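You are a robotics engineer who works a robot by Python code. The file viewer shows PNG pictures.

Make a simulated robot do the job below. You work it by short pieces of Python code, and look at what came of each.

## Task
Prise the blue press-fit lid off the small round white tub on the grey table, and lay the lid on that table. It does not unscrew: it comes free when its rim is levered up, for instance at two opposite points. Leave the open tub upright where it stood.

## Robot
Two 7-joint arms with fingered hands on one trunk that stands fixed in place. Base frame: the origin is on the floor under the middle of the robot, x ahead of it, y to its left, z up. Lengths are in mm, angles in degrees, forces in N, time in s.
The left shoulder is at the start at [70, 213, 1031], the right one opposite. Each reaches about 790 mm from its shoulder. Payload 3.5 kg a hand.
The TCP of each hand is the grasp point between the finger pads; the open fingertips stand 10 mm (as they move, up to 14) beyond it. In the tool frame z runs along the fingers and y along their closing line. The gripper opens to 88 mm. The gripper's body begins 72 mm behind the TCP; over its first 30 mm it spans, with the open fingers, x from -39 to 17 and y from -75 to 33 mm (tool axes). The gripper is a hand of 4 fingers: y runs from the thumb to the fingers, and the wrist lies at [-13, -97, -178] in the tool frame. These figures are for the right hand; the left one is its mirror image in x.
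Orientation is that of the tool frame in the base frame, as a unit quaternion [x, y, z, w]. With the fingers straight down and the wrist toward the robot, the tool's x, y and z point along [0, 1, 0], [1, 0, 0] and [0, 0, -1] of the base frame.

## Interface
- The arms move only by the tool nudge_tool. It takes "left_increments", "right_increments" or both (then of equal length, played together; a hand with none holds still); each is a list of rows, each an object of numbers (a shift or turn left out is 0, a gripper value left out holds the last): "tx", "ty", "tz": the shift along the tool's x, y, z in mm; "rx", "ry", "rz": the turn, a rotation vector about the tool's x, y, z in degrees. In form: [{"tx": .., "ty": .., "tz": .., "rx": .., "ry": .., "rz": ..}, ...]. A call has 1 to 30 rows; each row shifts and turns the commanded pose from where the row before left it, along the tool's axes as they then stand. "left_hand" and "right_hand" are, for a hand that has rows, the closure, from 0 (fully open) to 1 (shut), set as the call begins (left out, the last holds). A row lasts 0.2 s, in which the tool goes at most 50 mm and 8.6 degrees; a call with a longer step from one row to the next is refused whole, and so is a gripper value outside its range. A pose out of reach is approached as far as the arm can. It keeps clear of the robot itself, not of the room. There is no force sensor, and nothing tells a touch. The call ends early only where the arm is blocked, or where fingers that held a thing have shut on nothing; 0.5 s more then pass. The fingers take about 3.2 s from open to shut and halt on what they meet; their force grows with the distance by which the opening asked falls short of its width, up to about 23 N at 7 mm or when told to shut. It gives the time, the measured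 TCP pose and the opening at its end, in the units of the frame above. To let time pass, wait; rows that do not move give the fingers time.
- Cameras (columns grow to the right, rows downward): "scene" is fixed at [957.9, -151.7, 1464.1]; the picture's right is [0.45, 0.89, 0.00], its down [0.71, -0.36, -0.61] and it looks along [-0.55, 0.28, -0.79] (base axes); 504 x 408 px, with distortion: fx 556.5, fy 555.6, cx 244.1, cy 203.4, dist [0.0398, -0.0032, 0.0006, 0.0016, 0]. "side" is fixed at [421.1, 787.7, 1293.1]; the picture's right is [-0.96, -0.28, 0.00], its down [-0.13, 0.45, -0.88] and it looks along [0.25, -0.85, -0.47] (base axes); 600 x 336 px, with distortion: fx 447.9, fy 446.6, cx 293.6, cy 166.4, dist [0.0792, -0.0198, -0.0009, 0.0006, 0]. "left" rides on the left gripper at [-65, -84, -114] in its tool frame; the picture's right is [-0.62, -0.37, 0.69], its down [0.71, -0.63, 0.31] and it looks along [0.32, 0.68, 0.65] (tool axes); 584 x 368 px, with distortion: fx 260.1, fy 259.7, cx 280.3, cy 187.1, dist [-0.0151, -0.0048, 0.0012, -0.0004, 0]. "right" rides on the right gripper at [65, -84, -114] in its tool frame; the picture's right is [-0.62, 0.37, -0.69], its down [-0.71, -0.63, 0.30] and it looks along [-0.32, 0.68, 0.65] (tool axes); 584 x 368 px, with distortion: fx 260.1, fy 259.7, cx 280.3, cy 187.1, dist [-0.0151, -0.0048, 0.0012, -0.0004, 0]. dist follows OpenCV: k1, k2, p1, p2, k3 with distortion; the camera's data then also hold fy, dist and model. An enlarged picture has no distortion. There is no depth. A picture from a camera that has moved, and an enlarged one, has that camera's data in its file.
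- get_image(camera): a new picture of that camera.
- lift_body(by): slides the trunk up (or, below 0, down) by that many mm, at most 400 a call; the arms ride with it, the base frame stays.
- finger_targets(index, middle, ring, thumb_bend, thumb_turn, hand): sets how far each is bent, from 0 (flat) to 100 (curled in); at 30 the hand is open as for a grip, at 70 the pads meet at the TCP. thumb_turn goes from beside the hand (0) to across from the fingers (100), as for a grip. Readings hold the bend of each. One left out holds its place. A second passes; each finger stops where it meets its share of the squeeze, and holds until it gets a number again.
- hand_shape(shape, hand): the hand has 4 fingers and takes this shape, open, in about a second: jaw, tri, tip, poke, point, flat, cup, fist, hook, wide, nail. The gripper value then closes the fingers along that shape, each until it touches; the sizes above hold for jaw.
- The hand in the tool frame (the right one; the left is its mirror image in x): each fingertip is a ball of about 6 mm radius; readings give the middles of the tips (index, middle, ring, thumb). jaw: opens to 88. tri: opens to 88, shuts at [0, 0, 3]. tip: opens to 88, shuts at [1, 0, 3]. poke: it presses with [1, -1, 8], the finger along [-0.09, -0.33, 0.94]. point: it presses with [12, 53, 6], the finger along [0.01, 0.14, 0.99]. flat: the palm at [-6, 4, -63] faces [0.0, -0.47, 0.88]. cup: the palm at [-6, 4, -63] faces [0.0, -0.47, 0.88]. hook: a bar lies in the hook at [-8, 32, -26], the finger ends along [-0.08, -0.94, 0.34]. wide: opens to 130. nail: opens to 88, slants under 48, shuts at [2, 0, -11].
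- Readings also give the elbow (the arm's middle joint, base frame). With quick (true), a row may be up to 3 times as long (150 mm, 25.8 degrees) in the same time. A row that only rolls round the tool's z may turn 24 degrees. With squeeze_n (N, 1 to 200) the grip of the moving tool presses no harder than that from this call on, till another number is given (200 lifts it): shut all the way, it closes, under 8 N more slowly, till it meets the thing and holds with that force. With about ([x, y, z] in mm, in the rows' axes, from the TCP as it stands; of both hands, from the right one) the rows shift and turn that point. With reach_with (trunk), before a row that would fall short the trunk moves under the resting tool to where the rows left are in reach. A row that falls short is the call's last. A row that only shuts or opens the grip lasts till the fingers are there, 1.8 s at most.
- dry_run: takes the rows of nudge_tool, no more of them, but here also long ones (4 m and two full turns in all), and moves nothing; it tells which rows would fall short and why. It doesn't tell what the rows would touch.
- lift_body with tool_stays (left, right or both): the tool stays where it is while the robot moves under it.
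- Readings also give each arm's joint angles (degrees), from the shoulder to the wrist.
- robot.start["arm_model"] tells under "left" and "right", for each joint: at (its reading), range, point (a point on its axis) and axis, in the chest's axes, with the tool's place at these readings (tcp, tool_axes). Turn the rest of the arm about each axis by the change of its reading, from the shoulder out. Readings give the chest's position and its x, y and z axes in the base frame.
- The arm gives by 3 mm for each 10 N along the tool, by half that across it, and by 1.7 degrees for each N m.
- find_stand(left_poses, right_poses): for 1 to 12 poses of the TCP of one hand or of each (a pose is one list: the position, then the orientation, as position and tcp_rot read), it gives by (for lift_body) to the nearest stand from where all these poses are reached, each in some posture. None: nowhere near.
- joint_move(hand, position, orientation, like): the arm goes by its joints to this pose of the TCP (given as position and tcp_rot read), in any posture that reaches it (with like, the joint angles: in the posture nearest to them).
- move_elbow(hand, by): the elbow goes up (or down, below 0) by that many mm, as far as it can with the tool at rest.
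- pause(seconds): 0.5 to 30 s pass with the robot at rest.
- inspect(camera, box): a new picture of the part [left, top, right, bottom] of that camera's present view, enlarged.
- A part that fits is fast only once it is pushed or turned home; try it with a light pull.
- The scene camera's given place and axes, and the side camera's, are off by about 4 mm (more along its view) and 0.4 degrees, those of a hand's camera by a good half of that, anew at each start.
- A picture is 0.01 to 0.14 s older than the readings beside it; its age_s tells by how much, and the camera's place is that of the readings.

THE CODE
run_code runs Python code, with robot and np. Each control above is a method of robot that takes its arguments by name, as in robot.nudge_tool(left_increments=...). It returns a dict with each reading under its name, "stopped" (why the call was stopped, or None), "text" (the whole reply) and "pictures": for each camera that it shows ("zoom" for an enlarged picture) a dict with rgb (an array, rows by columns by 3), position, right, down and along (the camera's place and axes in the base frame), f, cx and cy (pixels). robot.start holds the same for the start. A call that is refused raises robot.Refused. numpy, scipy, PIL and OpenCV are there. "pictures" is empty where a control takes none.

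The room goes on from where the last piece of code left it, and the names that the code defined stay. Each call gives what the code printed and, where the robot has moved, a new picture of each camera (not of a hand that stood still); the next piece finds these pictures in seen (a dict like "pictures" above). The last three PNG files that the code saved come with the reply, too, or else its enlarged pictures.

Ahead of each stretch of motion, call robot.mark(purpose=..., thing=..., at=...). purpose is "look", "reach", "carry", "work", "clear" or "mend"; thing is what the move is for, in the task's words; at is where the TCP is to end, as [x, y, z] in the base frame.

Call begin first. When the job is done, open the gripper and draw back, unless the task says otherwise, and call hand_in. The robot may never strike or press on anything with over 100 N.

Request:
begin()

```text
The code runs in /workdir/runs/start0.
t: 0.0
left_position: [448.8, 345.4, 934.9]
left_tcp_rot: [0.707, 0.707, 0.0, -0.001]
left_gripper_width: 87.4
left_shape: jaw
left_bend: [30.0, 30.0, 30.0, 30.0, 97.0]
left_fingertips: [[-5.0, 49.7, 2.2], [9.7, 50.0, 3.4], [23.5, 50.0, 0.2], [0.0, -49.4, 1.4]]
left_joint angles: [167.0, 4.8, -32.7, 124.5, -21.9, -8.4, -22.2]
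left_elbow: [158.3, 252.1, 1312.3]
right_position: [541.7, -145.8, 1022.0]
right_tcp_rot: [0.707, 0.707, -0.001, 0.0]
right_gripper_width: 87.4
right_shape: jaw
right_bend: [30.0, 30.0, 30.0, 30.0, 97.0]
right_fingertips: [[4.7, 49.1, 1.8], [-9.1, 50.5, 2.8], [-23.4, 50.2, -0.5], [0.3, -50.4, 0.0]]
right_joint angles: [161.0, 11.0, 26.3, 101.5, 30.3, -23.4, -6.2]
right_elbow: [189.4, -257.3, 1296.0]
trunk travel left (down, up): [-594.0, 246.0]
chest position: [2.6, 0.7, 1031.3]
chest axes: [[1.0, 0.0, -0.0025], [0.0, 1.0, -0.0005], [0.0025, 0.0005, 1.0]]
at 0 s; pictures: scene, right, left, side
```

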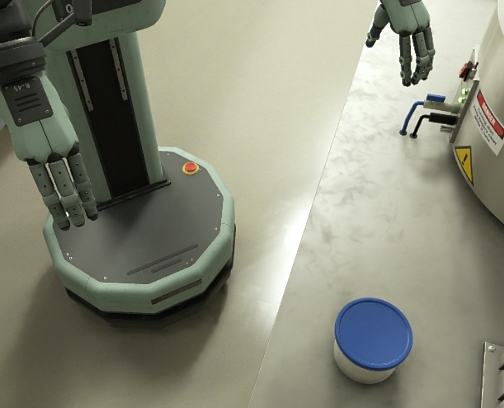

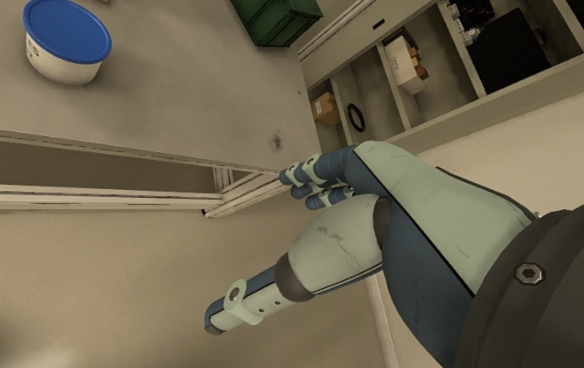

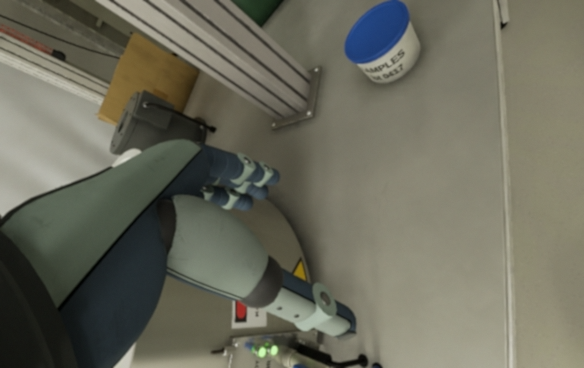

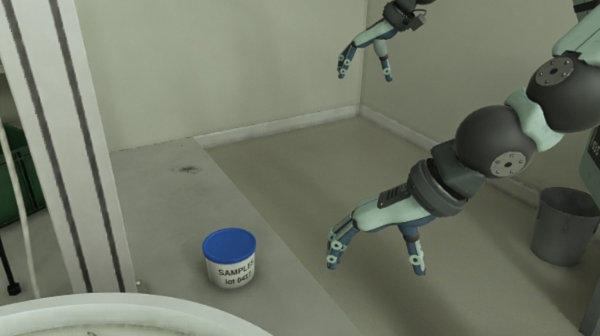

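```python
print(robot.start.keys())
for k,v in robot.start['pictures'].items():
    print(k,{a:(b if a!='rgb' else b.shape) for a,b in v.items()})
print(robot.start['arm_model'])
from PIL import Image
z1=robot.inspect(camera='scene',box=[315,280,435,400])
z2=robot.inspect(camera='side',box=[180,210,280,310])
z3=robot.inspect(camera='right',box=[10,0,130,100])
for z in (z1,z2,z3):
    print({a:(b if a!='rgb' else b.shape) for a,b in z['pictures']['zoom'].items()})
```

```text
dict_keys(['stopped', 'text', 't', 'left_position', 'left_tcp_rot', 'left_gripper_width', 'left_shape', 'left_bend', 'left_fingertips', 'left_joint angles', 'left_elbow', 'right_position', 'right_tcp_rot', 'right_gripper_width', 'right_shape', 'right_bend', 'right_fingertips', 'right_joint angles', 'right_elbow', 'trunk travel left (down, up)', 'chest position', 'chest axes', 'pictures', 'arm_model'])
scene {'position': array([ 957.9, -151.7, 1464.1]), 'right': array([0.4503, 0.8929, 0.    ]), 'down': array([ 0.7056, -0.3558, -0.6128]), 'along': array([-0.5472,  0.2759, -0.7902]), 'f': 556.5, 'cx': 244.1, 'cy': 203.4, 'fy': 555.6, 'dist': array([ 0.0398, -0.0032,  0.0006,  0.0016,  0.    ]), 'model': 'radial', 'age_s': 0.06, 'rgb': (408, 504, 3)}
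right {'position': array([ 458. ,  -81.2, 1134.8]), 'right': array([ 0.3689, -0.6193,  0.6931]), 'down': array([-0.6302, -0.7148, -0.3032]), 'along': array([ 0.6832, -0.325 , -0.654 ]), 'f': 260.1, 'cx': 280.3, 'cy': 187.1, 'fy': 259.7, 'dist': array([-0.0151, -0.0048,  0.0012, -0.0004,  0.    ]), 'model': 'radial', 'age_s': 0.04, 'rgb': (368, 584, 3)}
left {'position': array([ 364.1,  279.3, 1049.5]), 'right': array([-0.3701, -0.6195, -0.6923]), 'down': array([-0.6301,  0.715 , -0.303 ]), 'along': array([ 0.6826,  0.3241, -0.655 ]), 'f': 260.1, 'cx': 280.3, 'cy': 187.1, 'fy': 259.7, 'dist': array([-0.0151, -0.0048,  0.0012, -0.0004,  0.    ]), 'model': 'radial', 'age_s': 0.05, 'rgb': (368, 584, 3)}
side {'position': array([ 421.1,  787.7, 1293.1]), 'right': array([-0.9597, -0.2812,  0.    ]), 'down': array([-0.1313,  0.4482, -0.8843]), 'along': array([ 0.2486, -0.8486, -0.467 ]), 'f': 447.9, 'cx': 293.6, 'cy': 166.4, 'fy': 446.6, 'dist': array([ 0.0792, -0.0198, -0.0009,  0.0006,  0.    ]), 'model': 'radial', 'age_s': 0.089, 'rgb': (336, 600, 3)}
{'left': {'at': [167.05, 4.76, -32.73, 124.48, -21.94, -8.41, -22.18], 'range': [[-66.0, 170.0], [-23.0, 147.0], [-147.0, 147.0], [2.0, 144.0], [-84.0, 84.0], [-115.0, 115.0], [-172.0, 172.0]], 'point': [[67.4, 144.9, 0.4], [67.4, 212.4, 0.4], [86.9, 219.7, 86.5], [156.0, 252.3, 280.5], [294.9, 351.2, 136.0], [345.9, 355.3, 85.0], [379.2, 355.3, 41.2]], 'axis': [[0.0, -1.0, -0.0005], [-0.9751, -0.0001, 0.2217], [-0.2209, -0.0825, -0.9718], [-0.5427, 0.8383, 0.0522], [0.6408, 0.3731, 0.6709], [0.3006, -0.9261, 0.228], [-0.6051, -0.0004, 0.7962]], 'slides': [False, False, False, False, False, False, False], 'tcp': [443.5, 342.8, -92.4], 'tool_axes': [[0.0001, 1.0, 0.0006], [1.0, -0.0001, 0.0041], [0.0041, 0.0006, -1.0]]}, 'right':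 {'at': [160.96, 10.98, 26.34, 101.52, 30.33, -23.38, -6.23], 'range': [[-66.0, 170.0], [-23.0, 147.0], [-147.0, 147.0], [2.0, 144.0], [-84.0, 84.0], [-115.0, 115.0], [-172.0, 172.0]], 'point': [[67.4, -145.9, 0.3], [67.4, -213.4, 0.2], [95.5, -230.3, 82.4], [186.5, -257.1, 268.2], [376.5, -157.0, 206.6], [439.4, -160.0, 171.0], [472.7, -160.0, 127.2]], 'axis': [[0.0, -1.0, -0.0005], [0.9461, 0.0002, -0.3239], [0.3179, -0.1909, 0.9287], [-0.3645, 0.8796, 0.3056], [-0.4863, 0.1001, -0.868], [-0.0863, -0.9941, -0.0662], [0.6051, 0.0005, -0.7962]], 'slides': [False, False, False, False, False, False, False], 'tcp': [537.0, -147.3, -6.4], 'tool_axes': [[-0.0001, 1.0, 0.0006], [1.0, 0.0001, 0.0041], [0.0041, 0.0006, -1.0]]}}
{'position': array([ 957.9, -151.7, 1464.1]), 'right': array([0.4503, 0.8929, 0.    ]), 'down': array([ 0.7056, -0.3558, -0.6128]), 'along': array([-0.5472,  0.2759, -0.7902]), 'f': 1901.8, 'cx': -192.1, 'cy': -260.5, 'age_s': 0.06, 'rgb': (408, 504, 3)}
{'position': array([ 421.1,  787.7, 1293.1]), 'right': array([-0.9597, -0.2812,  0.    ]), 'down': array([-0.1313,  0.4482, -0.8843]), 'along': array([ 0.2486, -0.8486, -0.467 ]), 'f': 1493.8, 'cx': 511.0, 'cy': -145.2, 'age_s': 0.089, 'rgb': (332, 600, 3)}
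{'position': array([ 458. ,  -81.2, 1134.8]), 'right': array([ 0.3689, -0.6193,  0.6931]), 'down': array([-0.6302, -0.7148, -0.3032]), 'along': array([ 0.6832, -0.325 , -0.654 ]), 'f': 896.4, 'cx': 1038.8, 'cy': 675.8, 'age_s': 0.04, 'rgb': (372, 584, 3)}
at 0 s; pictures: 002_zoom.png, 003_zoom.png, 004_zoom.png
```

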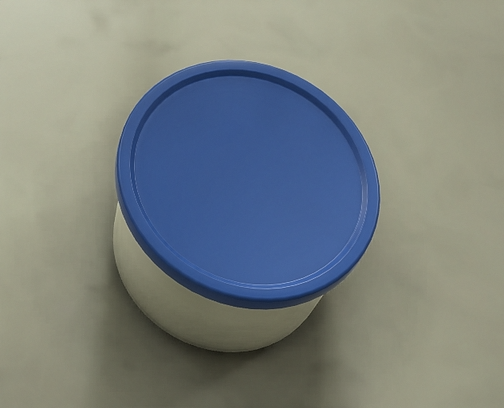

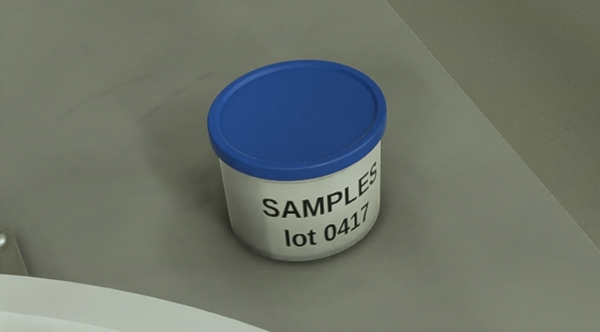

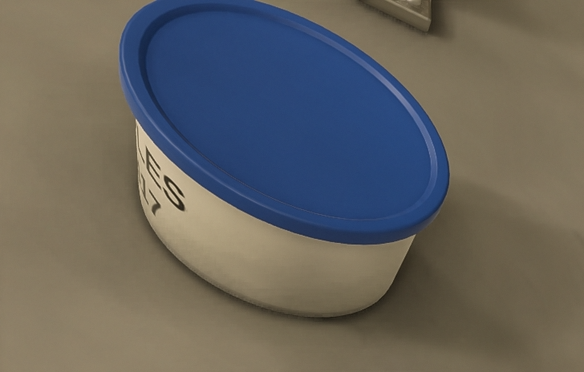

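```python
import cv2
from scipy.optimize import least_squares
from scipy.spatial.transform import Rotation as Rot
Z={}
Z['scene']=robot.inspect(camera='scene',box=[322,290,426,390])['pictures']['zoom']
Z['side']=robot.inspect(camera='side',box=[190,222,270,296])['pictures']['zoom']
Z['right']=robot.inspect(camera='right',box=[10,0,130,100])['pictures']['zoom']
Z['left']=robot.inspect(camera='left',box=[325,0,440,95])['pictures']['zoom']
def proj(c,P):
    P=np.atleast_2d(P)-c['position']
    x=P@c['right'];y=P@c['down'];z=P@c['along']
    x=x/z;y=y/z
    if 'dist' in c:
        k1,k2,p1,p2,k3=c['dist'];r2=x*x+y*y
        g=1+k1*r2+k2*r2**2+k3*r2**3
        x,y=x*g+2*p1*x*y+p2*(r2+2*x*x),y*g+p1*(r2+2*y*y)+2*p2*x*y
    return np.c_[c['f']*x+c['cx'],c.get('fy',c['f'])*y+c['cy']]
def ray(c,u,v):
    if 'dist' in c:
        K=np.array([[c['f'],0,c['cx']],[0,c['fy'],c['cy']],[0,0,1.]])
        x,y=cv2.undistortPoints(np.array([[[u,v]]],float),K,np.array(c['dist']))[0,0]
    else:
        x=(u-c['cx'])/c['f'];y=(v-c['cy'])/c['f']
    d=c['along']+x*c['right']+y*c['down']
    return d/np.linalg.norm(d)
def onz(c,u,v,z):
    d=ray(c,u,v);return c['position']+d*(z-c['position'][2])/d[2]
def bluemask(rgb):
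    r=rgb.astype(int)
    m=((r[...,2]-r[...,0])>18)&((r[...,2]-r[...,1])>8)
    n,l,s,_=cv2.connectedComponentsWithStats(m.astype(np.uint8))
    return (l==1+np.argmax(s[1:,4])).astype(np.uint8)
def contour(m):
    c=max(cv2.findContours(m,cv2.RETR_EXTERNAL,cv2.CHAIN_APPROX_NONE)[0],key=len)[:,0].astype(float)
    h,w=m.shape
    return c[(c[:,0]>1)&(c[:,1]>1)&(c[:,0]<w-2)&(c[:,1]<h-2)]
C={k:contour(bluemask(v['rgb']))[::4] for k,v in Z.items()}
th=np.linspace(0,2*np.pi,180,endpoint=False)
def circ(x,y,z,r): return np.c_[x+r*np.cos(th),y+r*np.sin(th),z+0*th]
def sd(c,P,pts):
    h=cv2.convexHull(proj(c,P).astype(np.float32))
    return np.array([cv2.pointPolygonTest(h,(float(a),float(b)),True) for a,b in pts])
def res(p):
    x,y,zt,h,r=p[:5]
    P=np.r_[circ(x,y,zt,r-1),circ(x,y,zt-1,r),circ(x,y,zt-h,r)]
    o=[]
    for i,k in enumerate(Z):
        sh=p[5+2*i:7+2*i]
        o.append(sd(Z[k],P,C[k]+sh*Z[k]['f']/1000)-0.5)
        o.append(sh/(8 if k in('scene','side') else 7)*3)
    return np.concatenate(o)
s=least_squares(res,[680,60,810,8,45]+[0.1]*8,diff_step=None,x_scale=1,jac=lambda p:np.array([(res(p+e*0.05)-res(p-e*0.05))/0.1 for e in np.eye(len(p))]).T)
print(s.x.round(1),np.std(s.fun))
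for k in ['scene','side','left']:
    Image.fromarray(Z[k]['rgb']).resize((Z[k]['rgb'].shape[1]*2,Z[k]['rgb'].shape[0]*2),Image.LANCZOS).save(k+'.png')
```

```text
[738.8 144.9 750.   -7.5  51.8 -12.7  -1.2   1.2  -7.2   7.6  12.8   2.9
   5.6] 0.9207275526186041
at 0 s; pictures: scene.png, side.png, left.png
```

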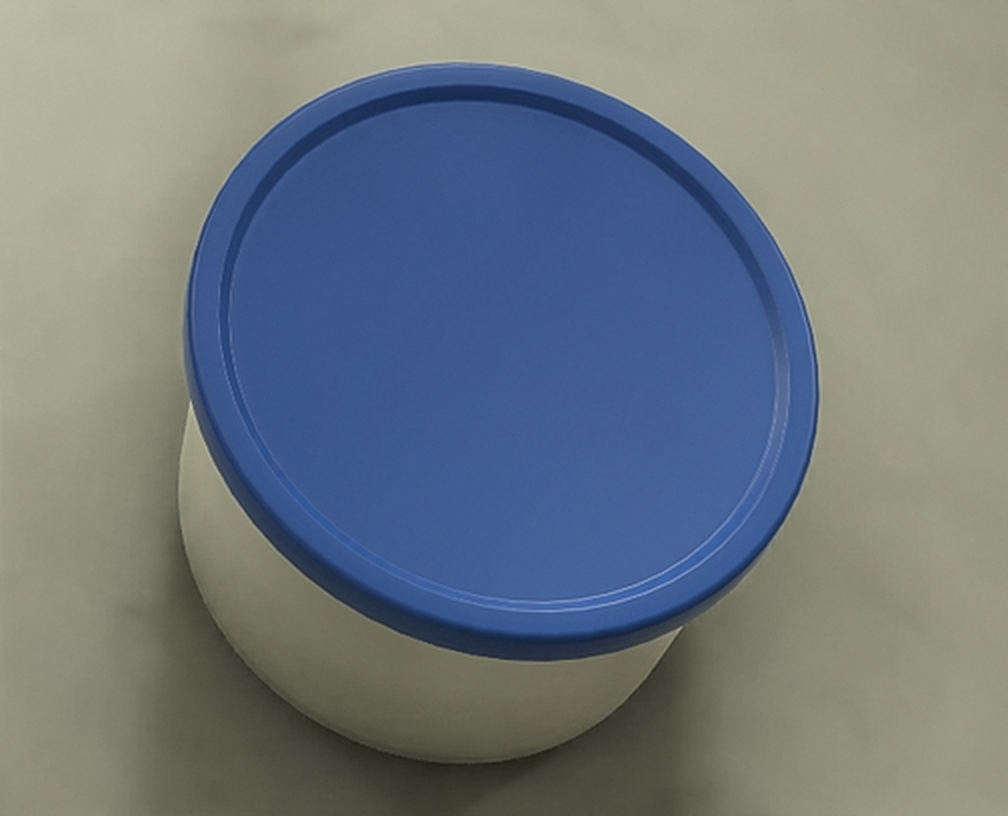

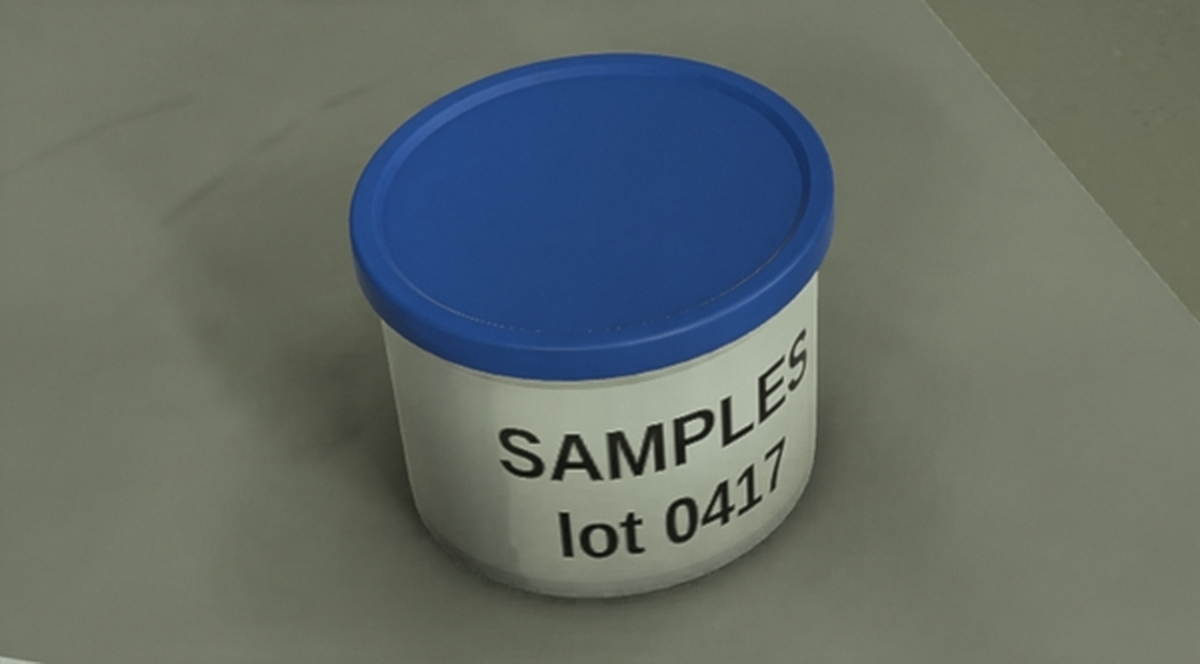

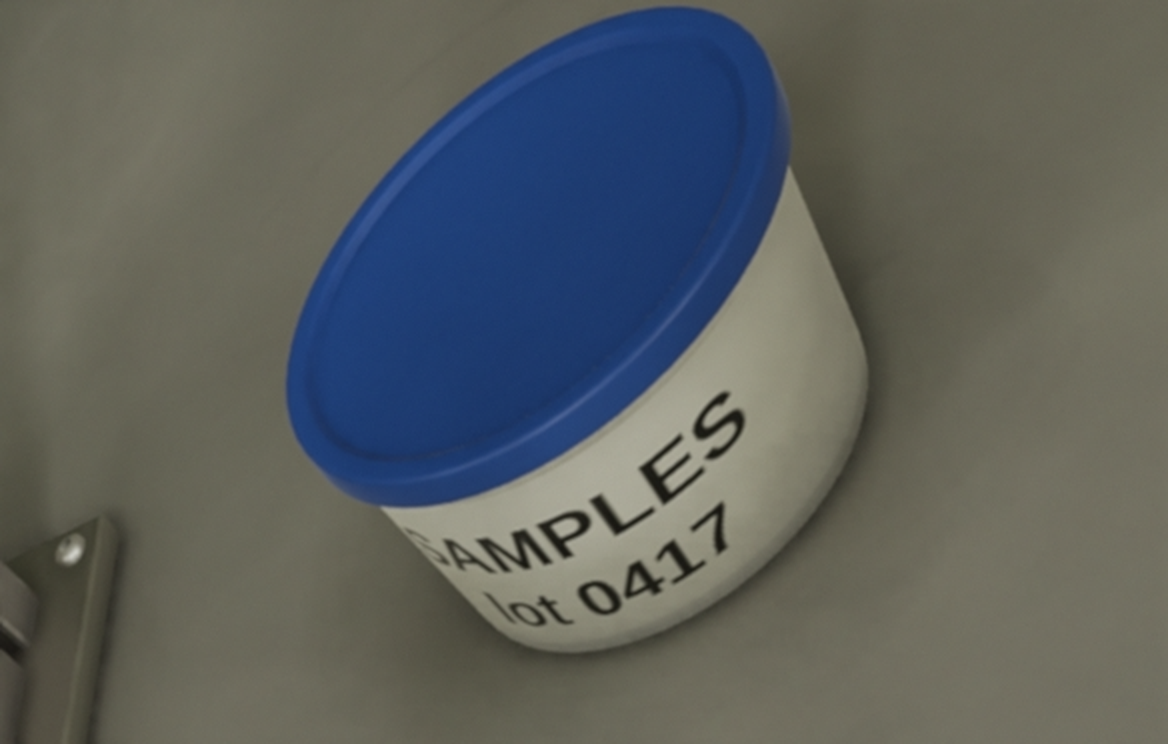

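```python
def J(f,e=0.05): return lambda p:np.array([(f(p+d*e)-f(p-d*e))/(2*e) for d in np.eye(len(p))]).T
B={'scene':np.array([[190,408],[183,450],[179,495],[186,555],[212,622],[260,683],[330,733],[400,757],[460,764],[530,755],[600,722],[650,676],[681,632]])/2,
'side':np.array([[382,322],[395,405],[409,485],[424,526],[470,567],[530,590],[600,598],[680,586],[750,555],[800,506],[815,460],[817,370],[818,278]])/2,
'left':np.array([[385,509],[440,570],[500,631],[535,649],[580,652],[650,633],[720,595],[790,535],[840,470],[866,400],[862,340],[825,250],[791,170]])/2}
def res2(p):
    x,y,zt,h,r,rt,rb,zb=p[:8]
    P=np.r_[circ(x,y,zt,r-1),circ(x,y,zt-1,r),circ(x,y,zt-h,r)]
    Q=np.r_[circ(x,y,zt-h,rt),circ(x,y,zb+2,rb),circ(x,y,zb,rb-2)]
    o=[]
    for i,k in enumerate(Z):
        sh=p[8+2*i:10+2*i]
        o.append(sd(Z[k],P,C[k]+sh*Z[k]['f']/1000)-0.3)
        if k in B: o.append(2*sd(Z[k],Q,B[k]-0.25+sh*Z[k]['f']/1000))
        o.append(sh/(8 if k in('scene','side') else 7)*3)
    return np.concatenate(o)
s=least_squares(res2,[739,145,757,9,52,48,45,690]+[0.1]*8,jac=J(res2))
print(s.x.round(1),np.std(s.fun))
fit=s.x.copy()
robot.inspect(camera='scene',box=[300,0,504,200]);
robot.inspect(camera='left',box=[100,100,400,368]);
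robot.inspect(camera='side',box=[300,130,520,290]);
```

```text
[738.8 144.9 758.4   9.2  51.7  48.4  45.4 682.  -12.6  -1.2   1.1  -7.2
   7.5  12.6   2.5   5.8] 0.9271261259743938
at 0 s; pictures: 009_zoom.png, 010_zoom.png, 011_zoom.png
```

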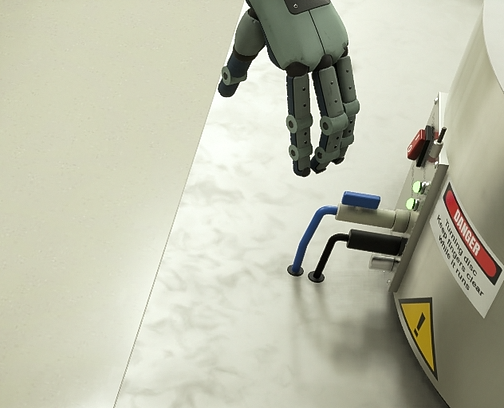

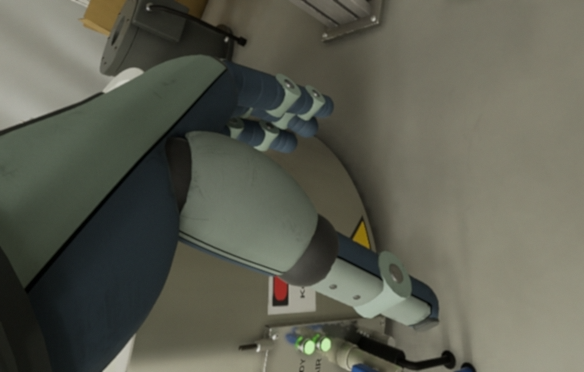

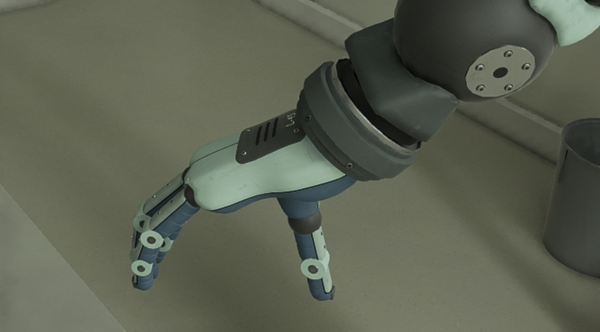

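```python
S=robot.start['pictures']
zt=682
print('edge',[onz(S['scene'],*p,zt).round() for p in [(365,40),(310,215),(248,406)]],[onz(S['side'],*p,zt).round() for p in [(194,138),(350,333),(110,152)]])
print('col base',[onz(S['scene'],*p,zt).round() for p in [(485,343),(481,405)]],[onz(S['left'],*p,zt).round() for p in [(321,68),(313,118),(273,130)]])
print('machine',[onz(S['scene'],*p,zt).round() for p in [(452,150),(470,190),(503,225),(403,133),(414,136)]])
print('crate',[onz(S['right'],*p,zt).round() for p in [(257,46),(290,46),(232,3)]])
AM=robot.start['arm_model']
def fk(h,q,full=False):
    m=AM[h];R=np.eye(3);t=np.zeros(3);pts=[]
    for i in range(7):
        p=np.array(m['point'][i]);a=np.array(m['axis'][i]);a=a/np.linalg.norm(a)
        pts.append(R@p+t)
        Ri=Rot.from_rotvec(a*np.radians(q[i]-m['at'][i])).as_matrix()
        t=t+R@(p-Ri@p);R=R@Ri
    P=R@np.array(m['tcp'])+t;RR=R@np.array(m['tool_axes']).T
    return (P,RR,np.array(pts)) if full else (P,RR)
def ik(h,P,R,cz,q0=None):
    m=AM[h];rg=np.array(m['range']);c=np.array([2.6,0.7,cz])
    q0=np.array(m['at'] if q0 is None else q0,float)
    def f(q):
        p,r=fk(h,q)
        return np.r_[p+c-P,Rot.from_matrix(r@R.T).as_rotvec()*200,(q-q0)*0.002]
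    s=least_squares(f,np.clip(q0,rg[:,0]+.1,rg[:,1]-.1),bounds=(rg[:,0],rg[:,1]))
    return s.x,np.linalg.norm(s.fun[:6]),fk(h,s.x,True)[2]+c
def Rside(az,pitch):
    a,p=np.radians([az,pitch])
    z=np.array([np.cos(a)*np.cos(p),np.sin(a)*np.cos(p),-np.sin(p)])
    y=np.array([np.sin(a),-np.cos(a),0]);return np.c_[np.cross(y,z),y,z]
def Rtop(az,lean=0):
    a=np.radians(az);y=np.array([np.cos(a),np.sin(a),0]);z=np.array([0,0,-1.])
    return np.c_[np.cross(y,z),y,z]@Rot.from_euler('y',lean,degrees=True).as_matrix()
T=np.array([739,145.])
for cz in (950,900,850,800):
    for az in (45,57):
        q,e,pts=ik('right',np.r_[T,715],Rside(az,15),cz);print(cz,'R',az,q.round(),round(e,1),pts[3].round(),pts[5].round())
    q,e,pts=ik('left',np.r_[T,745],Rtop(0),cz);print(cz,'L',q.round(),round(e,1),pts[3].round(),pts[5].round())
def pose(P,R): return [float(v) for v in P]+[float(v) for v in Rot.from_matrix(R).as_quat()]
print(robot.find_stand(left_poses=[pose(np.r_[T,745],Rtop(0))],right_poses=[pose(np.r_[T,715],Rside(55,15))])['text'])
```

```text
edge [array([118., 581., 682.]), array([491., 213., 682.]), array([735., -34., 682.])] [array([1119., -424.,  682.]), array([483., 235., 682.]), array([1314., -255.,  682.])]
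col base [array([809., 321., 682.]), array([876., 254., 682.])] [array([903., 219., 682.]), array([811., 310., 682.]), array([901., 398., 682.])]
machine [array([479., 533., 682.]), array([572., 498., 682.]), array([657., 495., 682.]), array([400., 479., 682.]), array([417., 493., 682.])]
crate [array([1276.,   19.,  682.]), array([1479.,  -39.,  682.]), array([1310.,  162.,  682.])]
950 R 45 [ 70. -23.  70.  15.  -2.  32.   7.] 7.7 [312. -72. 852.] [542.  84. 753.]
950 R 57 [ 72. -23.  41.  11.   0.  17.  34.] 2.0 [316. -81. 850.] [561.  50. 750.]
950 L [106.  -7.  -6.  38.  -4. -31.  11.] 0.0 [ 359.  178. 1005.] [642. 158. 923.]
900 R 45 [ 82. -21.  56.  26.  15.  35.  32.] 0.0 [331. -82. 850.] [547.  90. 749.]
900 R 57 [ 86. -15.  49.  35.   4.  27.  32.] 0.0 [ 348. -117.  862.] [562.  51. 749.]
900 L [111.  -7.  -5.  38.  -4. -36.  11.] 0.0 [353. 179. 980.] [642. 158. 923.]
850 R 45 [ 92. -19.  56.  36.  23.  36.  40.] 0.0 [341. -92. 844.] [547.  90. 749.]
850 R 57 [ 94. -12.  51.  43.   9.  27.  35.] 0.0 [ 354. -129.  855.] [562.  51. 749.]
850 L [114.  -7.  -4.  35.  -4. -43.  10.] 0.0 [349. 181. 946.] [642. 158. 923.]
800 R 45 [100. -19.  56.  39.  29.  32.  45.] 0.0 [340. -93. 831.] [547.  90. 749.]
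800 R 57 [101. -11.  53.  47.  14.  26.  39.] 0.0 [ 353. -133.  840.] [562.  51. 749.]
800 L [114.  -6.  -3.  25.  -2. -53.   8.] 0.0 [349. 184. 895.] [642. 158. 923.]
by: None
at 0 s; pictures: scene, side
```

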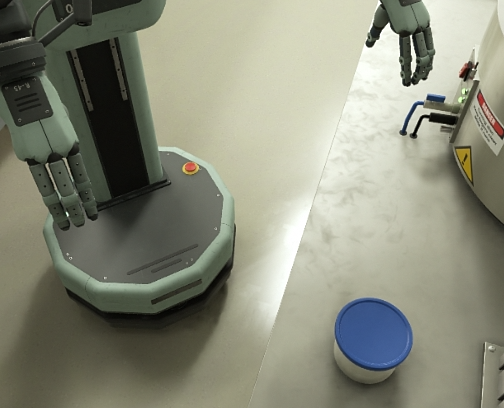

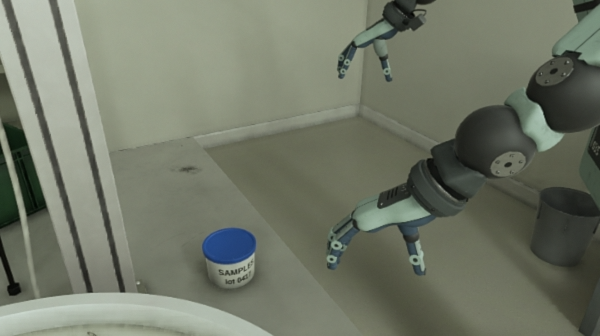

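```python
def fs(L=None,R=None):
    k={}
    if L:k['left_poses']=L
    if R:k['right_poses']=R
    return robot.find_stand(**k)['by']
for az in (-45,-20,0,20): print('Ltop',az,fs(L=[pose(np.r_[T,745],Rtop(az))]))
for az in (45,57,70,85):
    print('Rside',az,[fs(R=[pose(np.r_[T,715],Rside(az,p))]) for p in (0,15,30)])
def RsideL(az,pitch):
    a,p=np.radians([az,pitch])
    z=np.array([np.cos(a)*np.cos(p),np.sin(a)*np.cos(p),-np.sin(p)])
    y=-np.array([np.sin(a),-np.cos(a),0]);return np.c_[np.cross(y,z),y,z]
for az in (-60,-35,-10,15):
    print('Lside',az,[fs(L=[pose(np.r_[T,715],RsideL(az,p))]) for p in (0,15,30)])
```

```text
Ltop -45 None
Ltop -20 None
Ltop 0 None
Ltop 20 None
Rside 45 [None, None, None]
Rside 57 [-300.0, -300.0, None]
Rside 70 [None, None, None]
Rside 85 [None, None, None]
Lside -60 [-300.0, -300.0, -200.0]
Lside -35 [-300.0, -300.0, -200.0]
Lside -10 [-300.0, -300.0, -200.0]
Lside 15 [None, None, None]
at 0 s; pictures: scene, side
```

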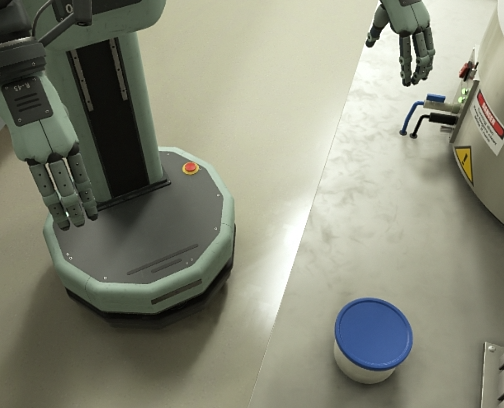

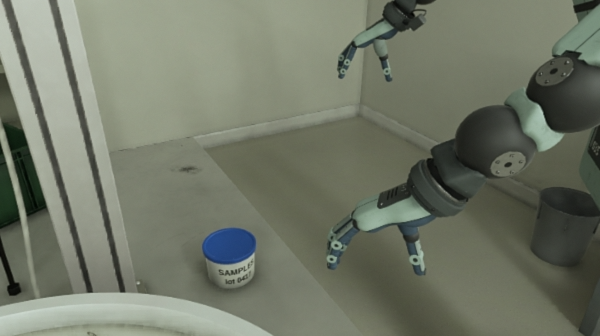

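```python
def Rt(az,tilt,lean=0):  # tilt>0: fingers point forward (wrist lower and nearer)
    return Rtop(az)@Rot.from_euler('x',-tilt,degrees=True).as_matrix()@Rot.from_euler('y',lean,degrees=True).as_matrix()
print(Rt(0,10).round(2))
for x in (739,730,720,710,700): print(x,[fs(L=[pose([x,145,745],Rt(-6,t))]) for t in (0,4,8,12,20)])
st=robot.start
def cur(st,h): return np.array(st[h+'_position']),Rot.from_quat(st[h+'_tcp_rot']).as_matrix()
def row(P0,R0,P1,R1):
    t=R0.T@(np.array(P1)-P0);r=Rot.from_matrix(R0.T@R1).as_rotvec(degrees=True)
    return dict(zip(['tx','ty','tz','rx','ry','rz'],[float(v) for v in np.r_[t,r]]))
P0,R0=cur(st,'left')
for P in ([739,145,745],[739,145,853],[780,145,853]):
    d=robot.dry_run(left_increments=[row(P0,R0,P,Rt(-6,0))]);print(d['text'])
P0,R0=cur(st,'right')
for P in ([739,145,715+180],[739,145,715+250]):
    d=robot.dry_run(right_increments=[row(P0,R0,P,Rside(57,10))]);print(d['text'])
print(d.keys())
```

```text
[[ 0.    0.98  0.17]
 [ 1.    0.    0.  ]
 [ 0.    0.17 -0.98]]
739 [None, None, -100.0, -100.0, -100.0]
730 [None, -100.0, -100.0, -100.0, -100.0]
720 [-100.0, -100.0, -100.0, -100.0, -100.0]
710 [-100.0, -100.0, -100.0, -100.0, -100.0]
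700 [-100.0, -100.0, -100.0, -100.0, -100.0]
every row is in reach
left fingertips at the last pose, as now bent (base frame): [[786.0, 132.0, 745.0], [788.0, 146.0, 744.0], [790.0, 160.0, 747.0], [688.0, 148.0, 746.0]]
every row is in reach
left fingertips at the last pose, as now bent (base frame): [[786.0, 133.0, 853.0], [788.0, 146.0, 852.0], [790.0, 160.0, 855.0], [688.0, 148.0, 854.0]]
left hand would fall short: row 1 (row 1: the arm is stretched; short by 26.0 mm and 0.0 degrees; no clear posture reaches the last pose from here; it does with the tool turned by [-3.0, -30.0, 0.0] degrees about the base axes; with reach_with the robot looks for a place from which the rows are in reach)
left fingertips at the last pose, as now bent (base frame): [[827.0, 133.0, 853.0], [829.0, 146.0, 852.0], [831.0, 160.0, 855.0], [729.0, 148.0, 854.0]]
every row is in reach
right fingertips at the last pose, as now bent (base frame): [[781.0, 120.0, 901.0], [781.0, 118.0, 887.0], [778.0, 114.0, 873.0], [697.0, 172.0, 896.0]]
every row is in reach
right fingertips at the last pose, as now bent (base frame): [[781.0, 120.0, 971.0], [781.0, 118.0, 957.0], [778.0, 114.0, 943.0], [697.0, 172.0, 966.0]]
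dict_keys(['stopped', 'text', 'every row is in reach', 'right fingertips at the last pose, as now bent (base frame)', 'pictures'])
at 0 s; pictures: scene, side
```

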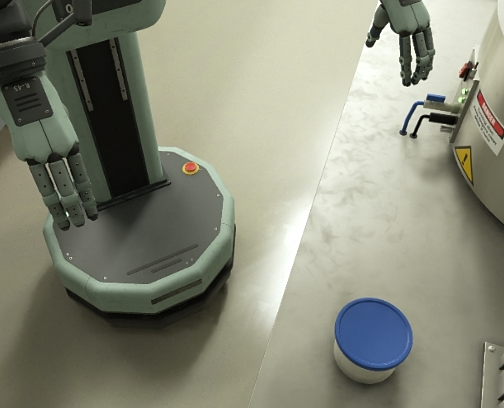

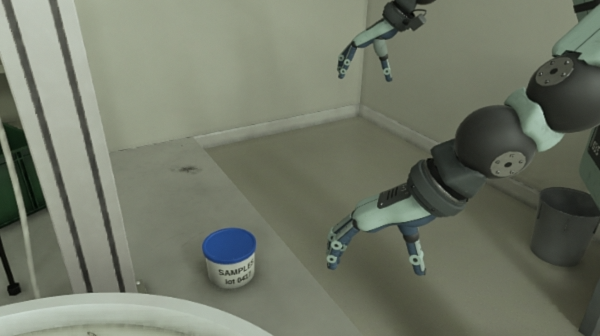

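```python
def rect(c,O,ex,ey,xr,yr,s=5,grid=10):
    xs=np.arange(xr[0],xr[1],1/s);ys=np.arange(yr[0],yr[1],1/s)
    X,Y=np.meshgrid(xs,ys);P=O+X.reshape(-1,1)*ex+Y.reshape(-1,1)*ey
    uv=proj(c,P).reshape(X.shape+(2,)).astype(np.float32)
    im=cv2.remap(c['rgb'],uv[...,0],uv[...,1],cv2.INTER_CUBIC)
    im=np.clip(255*(im/255.)**0.7,0,255).astype(np.uint8);o=im.copy()
    for g in range(int(np.ceil(xr[0]/grid))*grid,xr[1],grid):
        u=int((g-xr[0])*s);cv2.line(o,(u,0),(u,im.shape[0]),(255,255,0),1);cv2.putText(im,str(g),(u+1,12),0,0.4,(255,0,0),1)
    for g in range(int(np.ceil(yr[0]/grid))*grid,yr[1],grid):
        v=int((g-yr[0])*s);cv2.line(o,(0,v),(im.shape[1],v),(255,255,0),1);cv2.putText(im,str(g),(1,v-2),0,0.4,(255,0,0),1)
    return cv2.addWeighted(im,0.8,o,0.2,0)
z=robot.inspect(camera='side',box=[310,190,450,285])['pictures']['zoom']
P0,R0=cur(st,'left')
Image.fromarray(rect(z,P0,R0[:,1],R0[:,2],(-90,90),(-110,30))).save('a.png')
z=robot.inspect(camera='right',box=[190,130,430,350])['pictures']['zoom']
P0,R0=cur(st,'right')
Image.fromarray(rect(z,P0+R0[:,0]*3,R0[:,1],R0[:,2],(-90,90),(-110,30))).save('b.png')
z=robot.inspect(camera='scene',box=[0,110,130,240])['pictures']['zoom']
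Image.fromarray(z['rgb']).resize((1008,816),Image.LANCZOS).save('c.png')
```

```text
at 0 s; pictures: a.png, b.png, c.png
```

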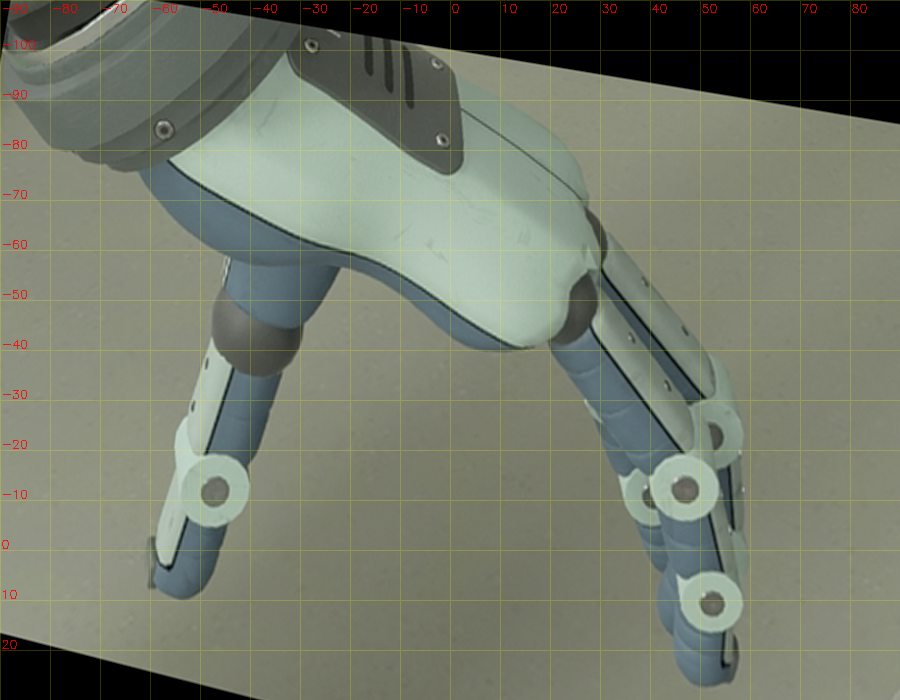

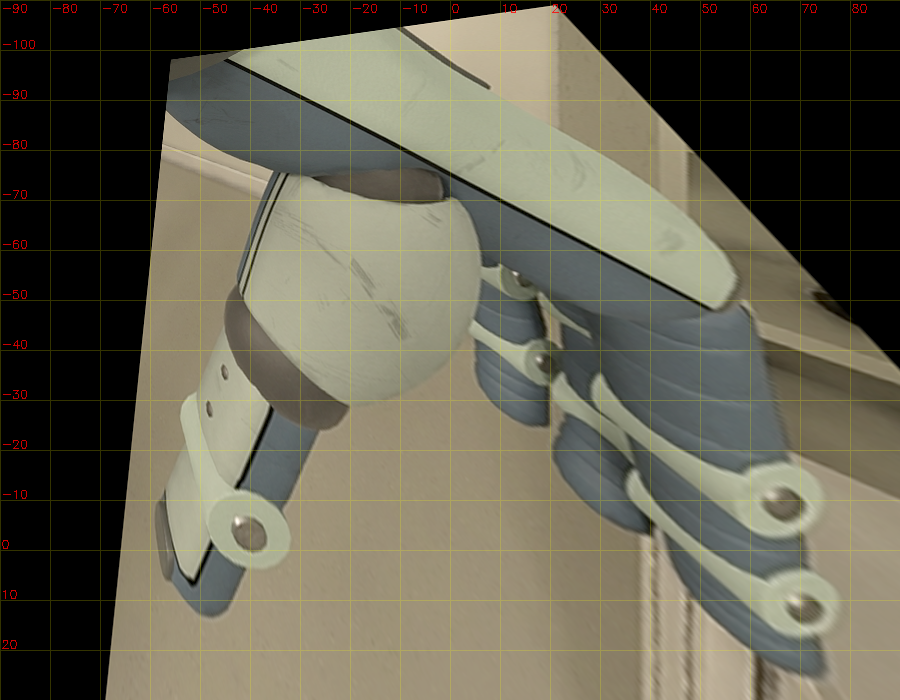

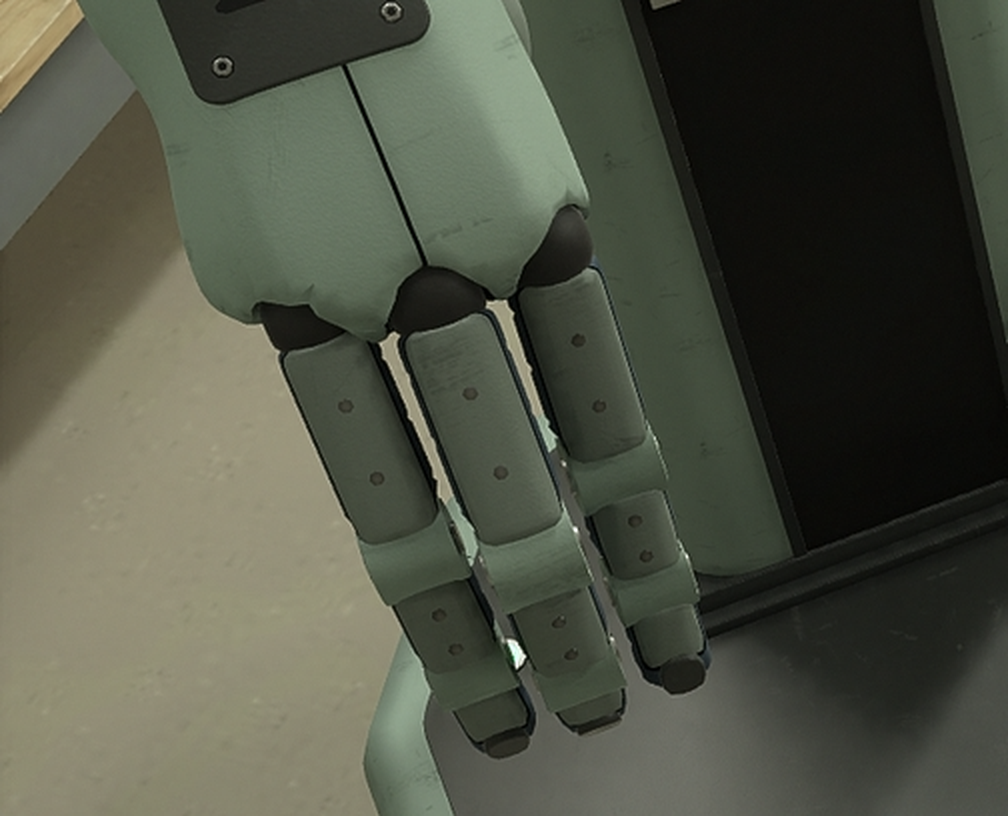

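```python
from scipy.spatial.transform import Slerp
from scipy.interpolate import CubicSpline
def Rz(a): return Rot.from_euler('z',a,degrees=True).as_matrix()
RR=Rside(62,12)@Rz(-8)
RL=RsideL(-78,3)@Rz(-1.8)
print(RR[2].round(3),RL[2].round(3))
GR=np.r_[T,714]+4*np.r_[RR[:2,2],0]
GL=np.r_[T,733]-2*np.r_[RL[:2,2],0]
preR=GR-85*RR[:,2]+[0,0,8]; preL=GL-78*RL[:,2]+[0,0,12]
def show(r,hs=('left','right')):
    print('t',r['t'],'stopped',r['stopped'],'chest',r['chest position'])
    for h in hs:
        print(h,r[h+'_position'],'w',r[h+'_gripper_width'],'bend',r[h+'_bend'],'\n  tips',r[h+'_fingertips'],'\n  q',r[h+'_joint angles'],'elbow',r[h+'_elbow'])
        if h in CMD:
            P,R=cur(r,h);print('  err',(P-CMD[h][0]).round(1),Rot.from_matrix(R@CMD[h][1].T).as_rotvec(degrees=True).round(2))
CMD={}
robot.mark(purpose='reach',thing='white tub',at=[float(v) for v in preR])
r=robot.lift_body(by=-175)
r=robot.hand_shape(shape='wide',hand='right')
r=robot.hand_shape(shape='wide',hand='left')
show(r)
for h in ('left','right'): CMD[h]=cur(r,h)
def bez(pts,s):
    pts=[np.array(p,float) for p in pts]
    while len(pts)>1: pts=[a+(b-a)*s for a,b in zip(pts[:-1],pts[1:])]
    return pts[0]
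def plan(h,P1,R1,n,via=(),rs=(0,1),start=None):
    P0,R0=start or CMD[h];sl=Slerp([0,1],Rot.from_matrix([R0,R1]));out=[]
    for i in range(1,n+1):
        u=i/n;s=0.3*u+0.7*(3*u*u-2*u**3)
        out.append((bez([P0,*via,P1],s),sl(np.clip((s-rs[0])/(rs[1]-rs[0]),0,1)).as_matrix()))
    return out
def rows(h,ps):
    o=[];p=CMD[h]
    for q in ps: o.append(row(*p,*q));p=q
    return o
def go(L=None,R=None,**k):
    if L:k['left_increments']=rows('left',L)
    if R:k['right_increments']=rows('right',R)
    r=robot.nudge_tool(**k)
    if L:CMD['left']=L[-1]
    if R:CMD['right']=R[-1]
    if r['stopped']: print(r['text'])
    return r
pL=plan('left',preL,RL,17,via=[[590,250,775]])
pR=plan('right',preR,RR,17,via=[[640,-30,775]],rs=(0,0.97))
print(preL,preR)
print(robot.dry_run(left_increments=rows('left',pL),right_increments=rows('right',pR))['text'])
for h,p in (('left',pL),('right',pR)):
    print(max(np.linalg.norm([x['rx'],x['ry'],x['rz']]) for x in rows(h,p)))
    print([(P+R@np.array([13 if h=='left' else -13,-97,-178])).round().tolist() for P,R in p[::2]])
```

```text
[ 0.969  0.136 -0.208] [-0.998 -0.031 -0.052]
t 4.5 stopped None chest [2.6, -0.1, 856.0]
left [448.3, 343.6, 761.3] w 126.9 bend [14.0, 16.0, 16.0, 0.0, 100.0] 
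  tips [[-5.8, 69.6, -10.0], [8.9, 70.3, -10.4], [22.8, 67.3, -12.2], [-0.4, -69.9, -11.8]] 
  q [166.9, 4.8, -32.7, 124.5, -21.9, -8.3, -22.2] elbow [159.7, 254.6, 1134.0]
right [542.5, -147.6, 846.9] w 129.3 bend [13.0, 15.0, 12.0, 0.0, 100.0] 
  tips [[4.7, 71.0, -12.3], [-8.9, 71.3, -10.7], [-23.1, 70.7, -13.5], [0.0, -70.8, -13.4]] 
  q [160.9, 11.0, 26.4, 101.6, 30.4, -23.3, -6.3] elbow [190.7, -257.9, 1123.5]
[722.38985959 223.14456668 749.08220459] [701.8037889   75.04410137 739.67249372]
every row is in reach
left fingertips at the last pose, as now bent (base frame): [[787.0, 247.0, 753.0], [788.0, 247.0, 739.0], [784.0, 249.0, 725.0], [651.0, 220.0, 752.0]]
right fingertips at the last pose, as now bent (base frame): [[758.0, 36.0, 758.0], [759.0, 33.0, 744.0], [758.0, 27.0, 731.0], [632.0, 96.0, 734.0]]
6.9786620135012125
[[358.0, 358.0, 939.0], [380.0, 364.0, 936.0], [410.0, 372.0, 926.0], [446.0, 381.0, 905.0], [483.0, 388.0, 874.0], [519.0, 390.0, 837.0], [551.0, 387.0, 799.0], [576.0, 382.0, 767.0], [590.0, 377.0, 748.0]]
6.561991247350704
[[449.0, -160.0, 1020.0], [458.0, -157.0, 1001.0], [470.0, -151.0, 971.0], [483.0, -141.0, 931.0], [496.0, -125.0, 885.0], [508.0, -102.0, 838.0], [519.0, -77.0, 795.0], [528.0, -53.0, 763.0], [534.0, -39.0, 751.0]]
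at 4 s; pictures: scene, right, left, side
```

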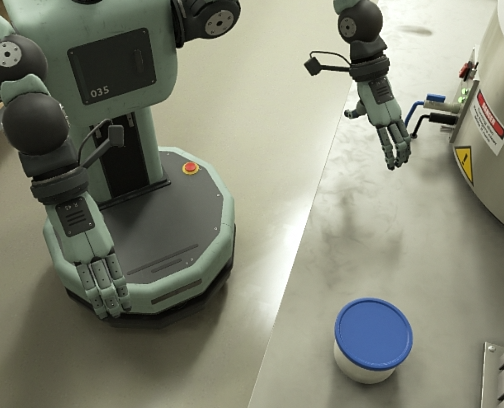

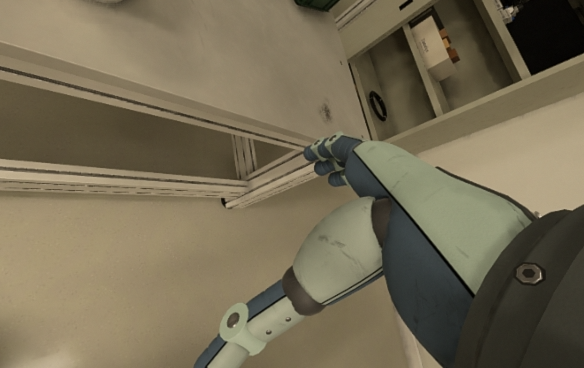

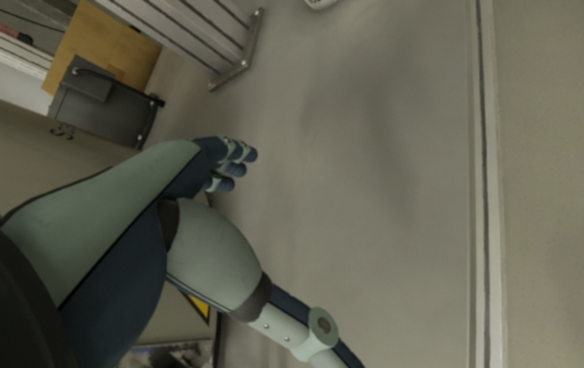

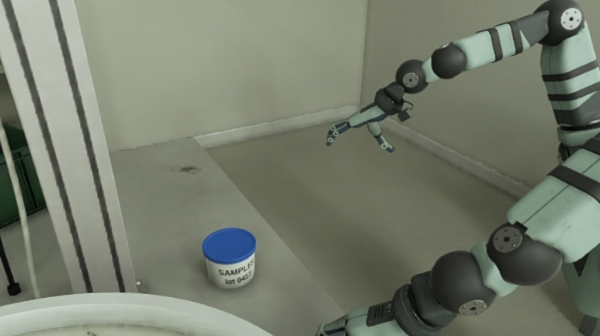

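```python
def sim(h,ps,r):
    q=r[h+'_joint angles'];tips=np.array(r[h+'_fingertips'])
    for P,R in ps:
        q,e,pts=ik(h,P,R,r['chest position'][2],q)
        tp=P+tips@R.T
        print(q.round(),round(e,1),'elb',pts[3].round(),'j5',pts[4].round(),'tipR',np.linalg.norm(tp[:,:2]-T,axis=1).min().round(),'z',tp[:,2].min().round())
sim('left',pL,r);sim('right',pR,r)
def tri(obs):
    A=np.zeros((3,3));b=np.zeros(3)
    for c,u,v in obs:
        d=ray(c,u,v);M=np.eye(3)-np.outer(d,d);A+=M;b+=M@c['position']
    X=np.linalg.solve(A,b)
    return X.round(1),[(proj(c,X)[0]-[u,v]).round(1) for c,u,v in obs]
print(tri([(S['scene'],463,160),(S['left'],300,273)]))
print(tri([(S['scene'],414,135),(S['left'],364,358)]))
print(tri([(S['scene'],463,99),(S['left'],273,350)]))
```

```text
[166.   6. -32. 122. -22.  -9. -20.] 0.0 elb [ 165.  259. 1133.] j5 [306. 355. 989.] tipR 286.0 z 772.0
[165.   8. -31. 120. -23. -10. -18.] 0.0 elb [ 169.  268. 1130.] j5 [315. 360. 987.] tipR 274.0 z 773.0
[163.  10. -29. 117. -24. -11. -15.] 0.0 elb [ 176.  280. 1125.] j5 [325. 367. 983.] tipR 259.0 z 773.0
[162.  14. -27. 114. -26. -12. -11.] 0.0 elb [ 184.  295. 1118.] j5 [338. 374. 977.] tipR 242.0 z 772.0
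[159.  17. -24. 110. -27. -13.  -7.] 0.0 elb [ 193.  311. 1107.] j5 [353. 383. 969.] tipR 223.0 z 771.0
[156.  21. -21. 106. -29. -14.  -3.] 0.0 elb [ 205.  329. 1094.] j5 [369. 392. 956.] tipR 203.0 z 768.0
[152.  25. -18. 101. -30. -15.   1.] 0.0 elb [ 217.  346. 1077.] j5 [386. 401. 941.] tipR 184.0 z 766.0
[147.  29. -13.  96. -32. -15.   5.] 0.0 elb [ 231.  361. 1056.] j5 [404. 409. 923.] tipR 165.0 z 762.0
[142.  32.  -8.  91. -35. -15.   9.] 0.0 elb [ 246.  374. 1033.] j5 [422. 415. 901.] tipR 147.0 z 758.0
[135.  35.  -2.  85. -37. -15.  13.] 0.0 elb [ 260.  384. 1007.] j5 [440. 420. 878.] tipR 133.0 z 753.0
[128.  37.   4.  78. -40. -15.  17.] 0.0 elb [275. 389. 979.] j5 [457. 422. 854.] tipR 121.0 z 748.0
[120.  38.  10.  71. -42. -15.  22.] 0.0 elb [288. 391. 950.] j5 [473. 423. 829.] tipR 114.0 z 743.0
[112.  38.  17.  64. -45. -15.  26.] 0.0 elb [300. 388. 921.] j5 [488. 422. 805.] tipR 110.0 z 738.0
[105.  37.  23.  57. -47. -16.  31.] 0.0 elb [310. 383. 893.] j5 [501. 419. 783.] tipR 109.0 z 734.0
[ 98.  36.  29.  49. -49. -17.  34.] 0.0 elb [318. 375. 867.] j5 [512. 416. 764.] tipR 110.0 z 730.0
[ 92.  34.  35.  42. -50. -19.  37.] 0.0 elb [323. 366. 844.] j5 [520. 411. 748.] tipR 112.0 z 727.0
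[ 88.  33.  39.  36. -50. -21.  39.] 0.0 elb [327. 358. 826.] j5 [526. 407. 737.] tipR 114.0 z 725.0
[159.  11.  27. 101.  30. -22.  -5.] 0.0 elb [ 197. -259. 1120.] j5 [ 386. -158. 1056.] tipR 308.0 z 854.0
[157.  12.  28. 101.  29. -20.  -3.] 0.0 elb [ 204. -263. 1116.] j5 [ 391. -159. 1050.] tipR 298.0 z 850.0
[155.  13.  29. 100.  27. -17.  -0.] 0.0 elb [ 214. -267. 1110.] j5 [ 397. -161. 1041.] tipR 286.0 z 842.0
[153.  14.  30. 100.  25. -13.   3.] 0.0 elb [ 225. -272. 1102.] j5 [ 405. -162. 1029.] tipR 273.0 z 832.0
[149.  15.  31. 100.  23.  -8.   6.] 0.0 elb [ 237. -277. 1092.] j5 [ 413. -163. 1014.] tipR 257.0 z 822.0
[146.  16.  32.  99.  21.  -3.   9.] 0.0 elb [ 251. -281. 1081.] j5 [ 422. -163.  997.] tipR 241.0 z 811.0
[142.  17.  34.  99.  18.   2.  12.] 0.0 elb [ 266. -283. 1067.] j5 [ 431. -162.  977.] tipR 225.0 z 800.0
[137.  17.  35.  98.  15.   8.  15.] 0.0 elb [ 282. -284. 1052.] j5 [ 441. -160.  956.] tipR 209.0 z 789.0
[133.  17.  37.  96.  11.  14.  17.] 0.0 elb [ 297. -282. 1034.] j5 [ 450. -156.  932.] tipR 193.0 z 779.0
[128.  16.  38.  94.   8.  19.  18.] 0.0 elb [ 312. -279. 1015.] j5 [ 460. -150.  907.] tipR 178.0 z 769.0
[123.  15.  39.  92.   4.  24.  20.] 0.0 elb [ 325. -273.  995.] j5 [ 468. -143.  882.] tipR 164.0 z 761.0
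[118.  14.  40.  88.  -1.  29.  21.] 0.0 elb [ 337. -265.  974.] j5 [ 476. -135.  858.] tipR 152.0 z 753.0
[114.  12.  41.  85.  -5.  32.  21.] 0.0 elb [ 347. -256.  954.] j5 [ 483. -126.  835.] tipR 140.0 z 747.0
[110.  10.  42.  81.  -8.  35.  22.] 0.0 elb [ 354. -246.  935.] j5 [ 489. -117.  814.] tipR 131.0 z 741.0
[106.   8.  42.  78. -12.  37.  22.] 0.0 elb [ 359. -236.  919.] j5 [ 494. -108.  796.] tipR 123.0 z 736.0
[104.   7.  43.  75. -13.  38.  23.] 0.0 elb [ 362. -228.  907.] j5 [ 498. -100.  784.] tipR 117.0 z 731.0
[103.   6.  43.  73. -13.  38.  23.] 0.0 elb [ 363. -223.  903.] j5 [500. -94. 782.] tipR 112.0 z 730.0
(array([539.8, 483.9, 734.6]), [array([-2. ,  1.2]), array([-2.3,  0.7])])
(array([415. , 487.7, 682.4]), [array([-2.5,  1.1]), array([-3.8,  0.7])])
(array([457.8, 531.9, 790.4]), [array([-1.4,  1.3]), array([-2.4,  1. ])])
at 4 s; pictures: none, as the robot has not moved
```

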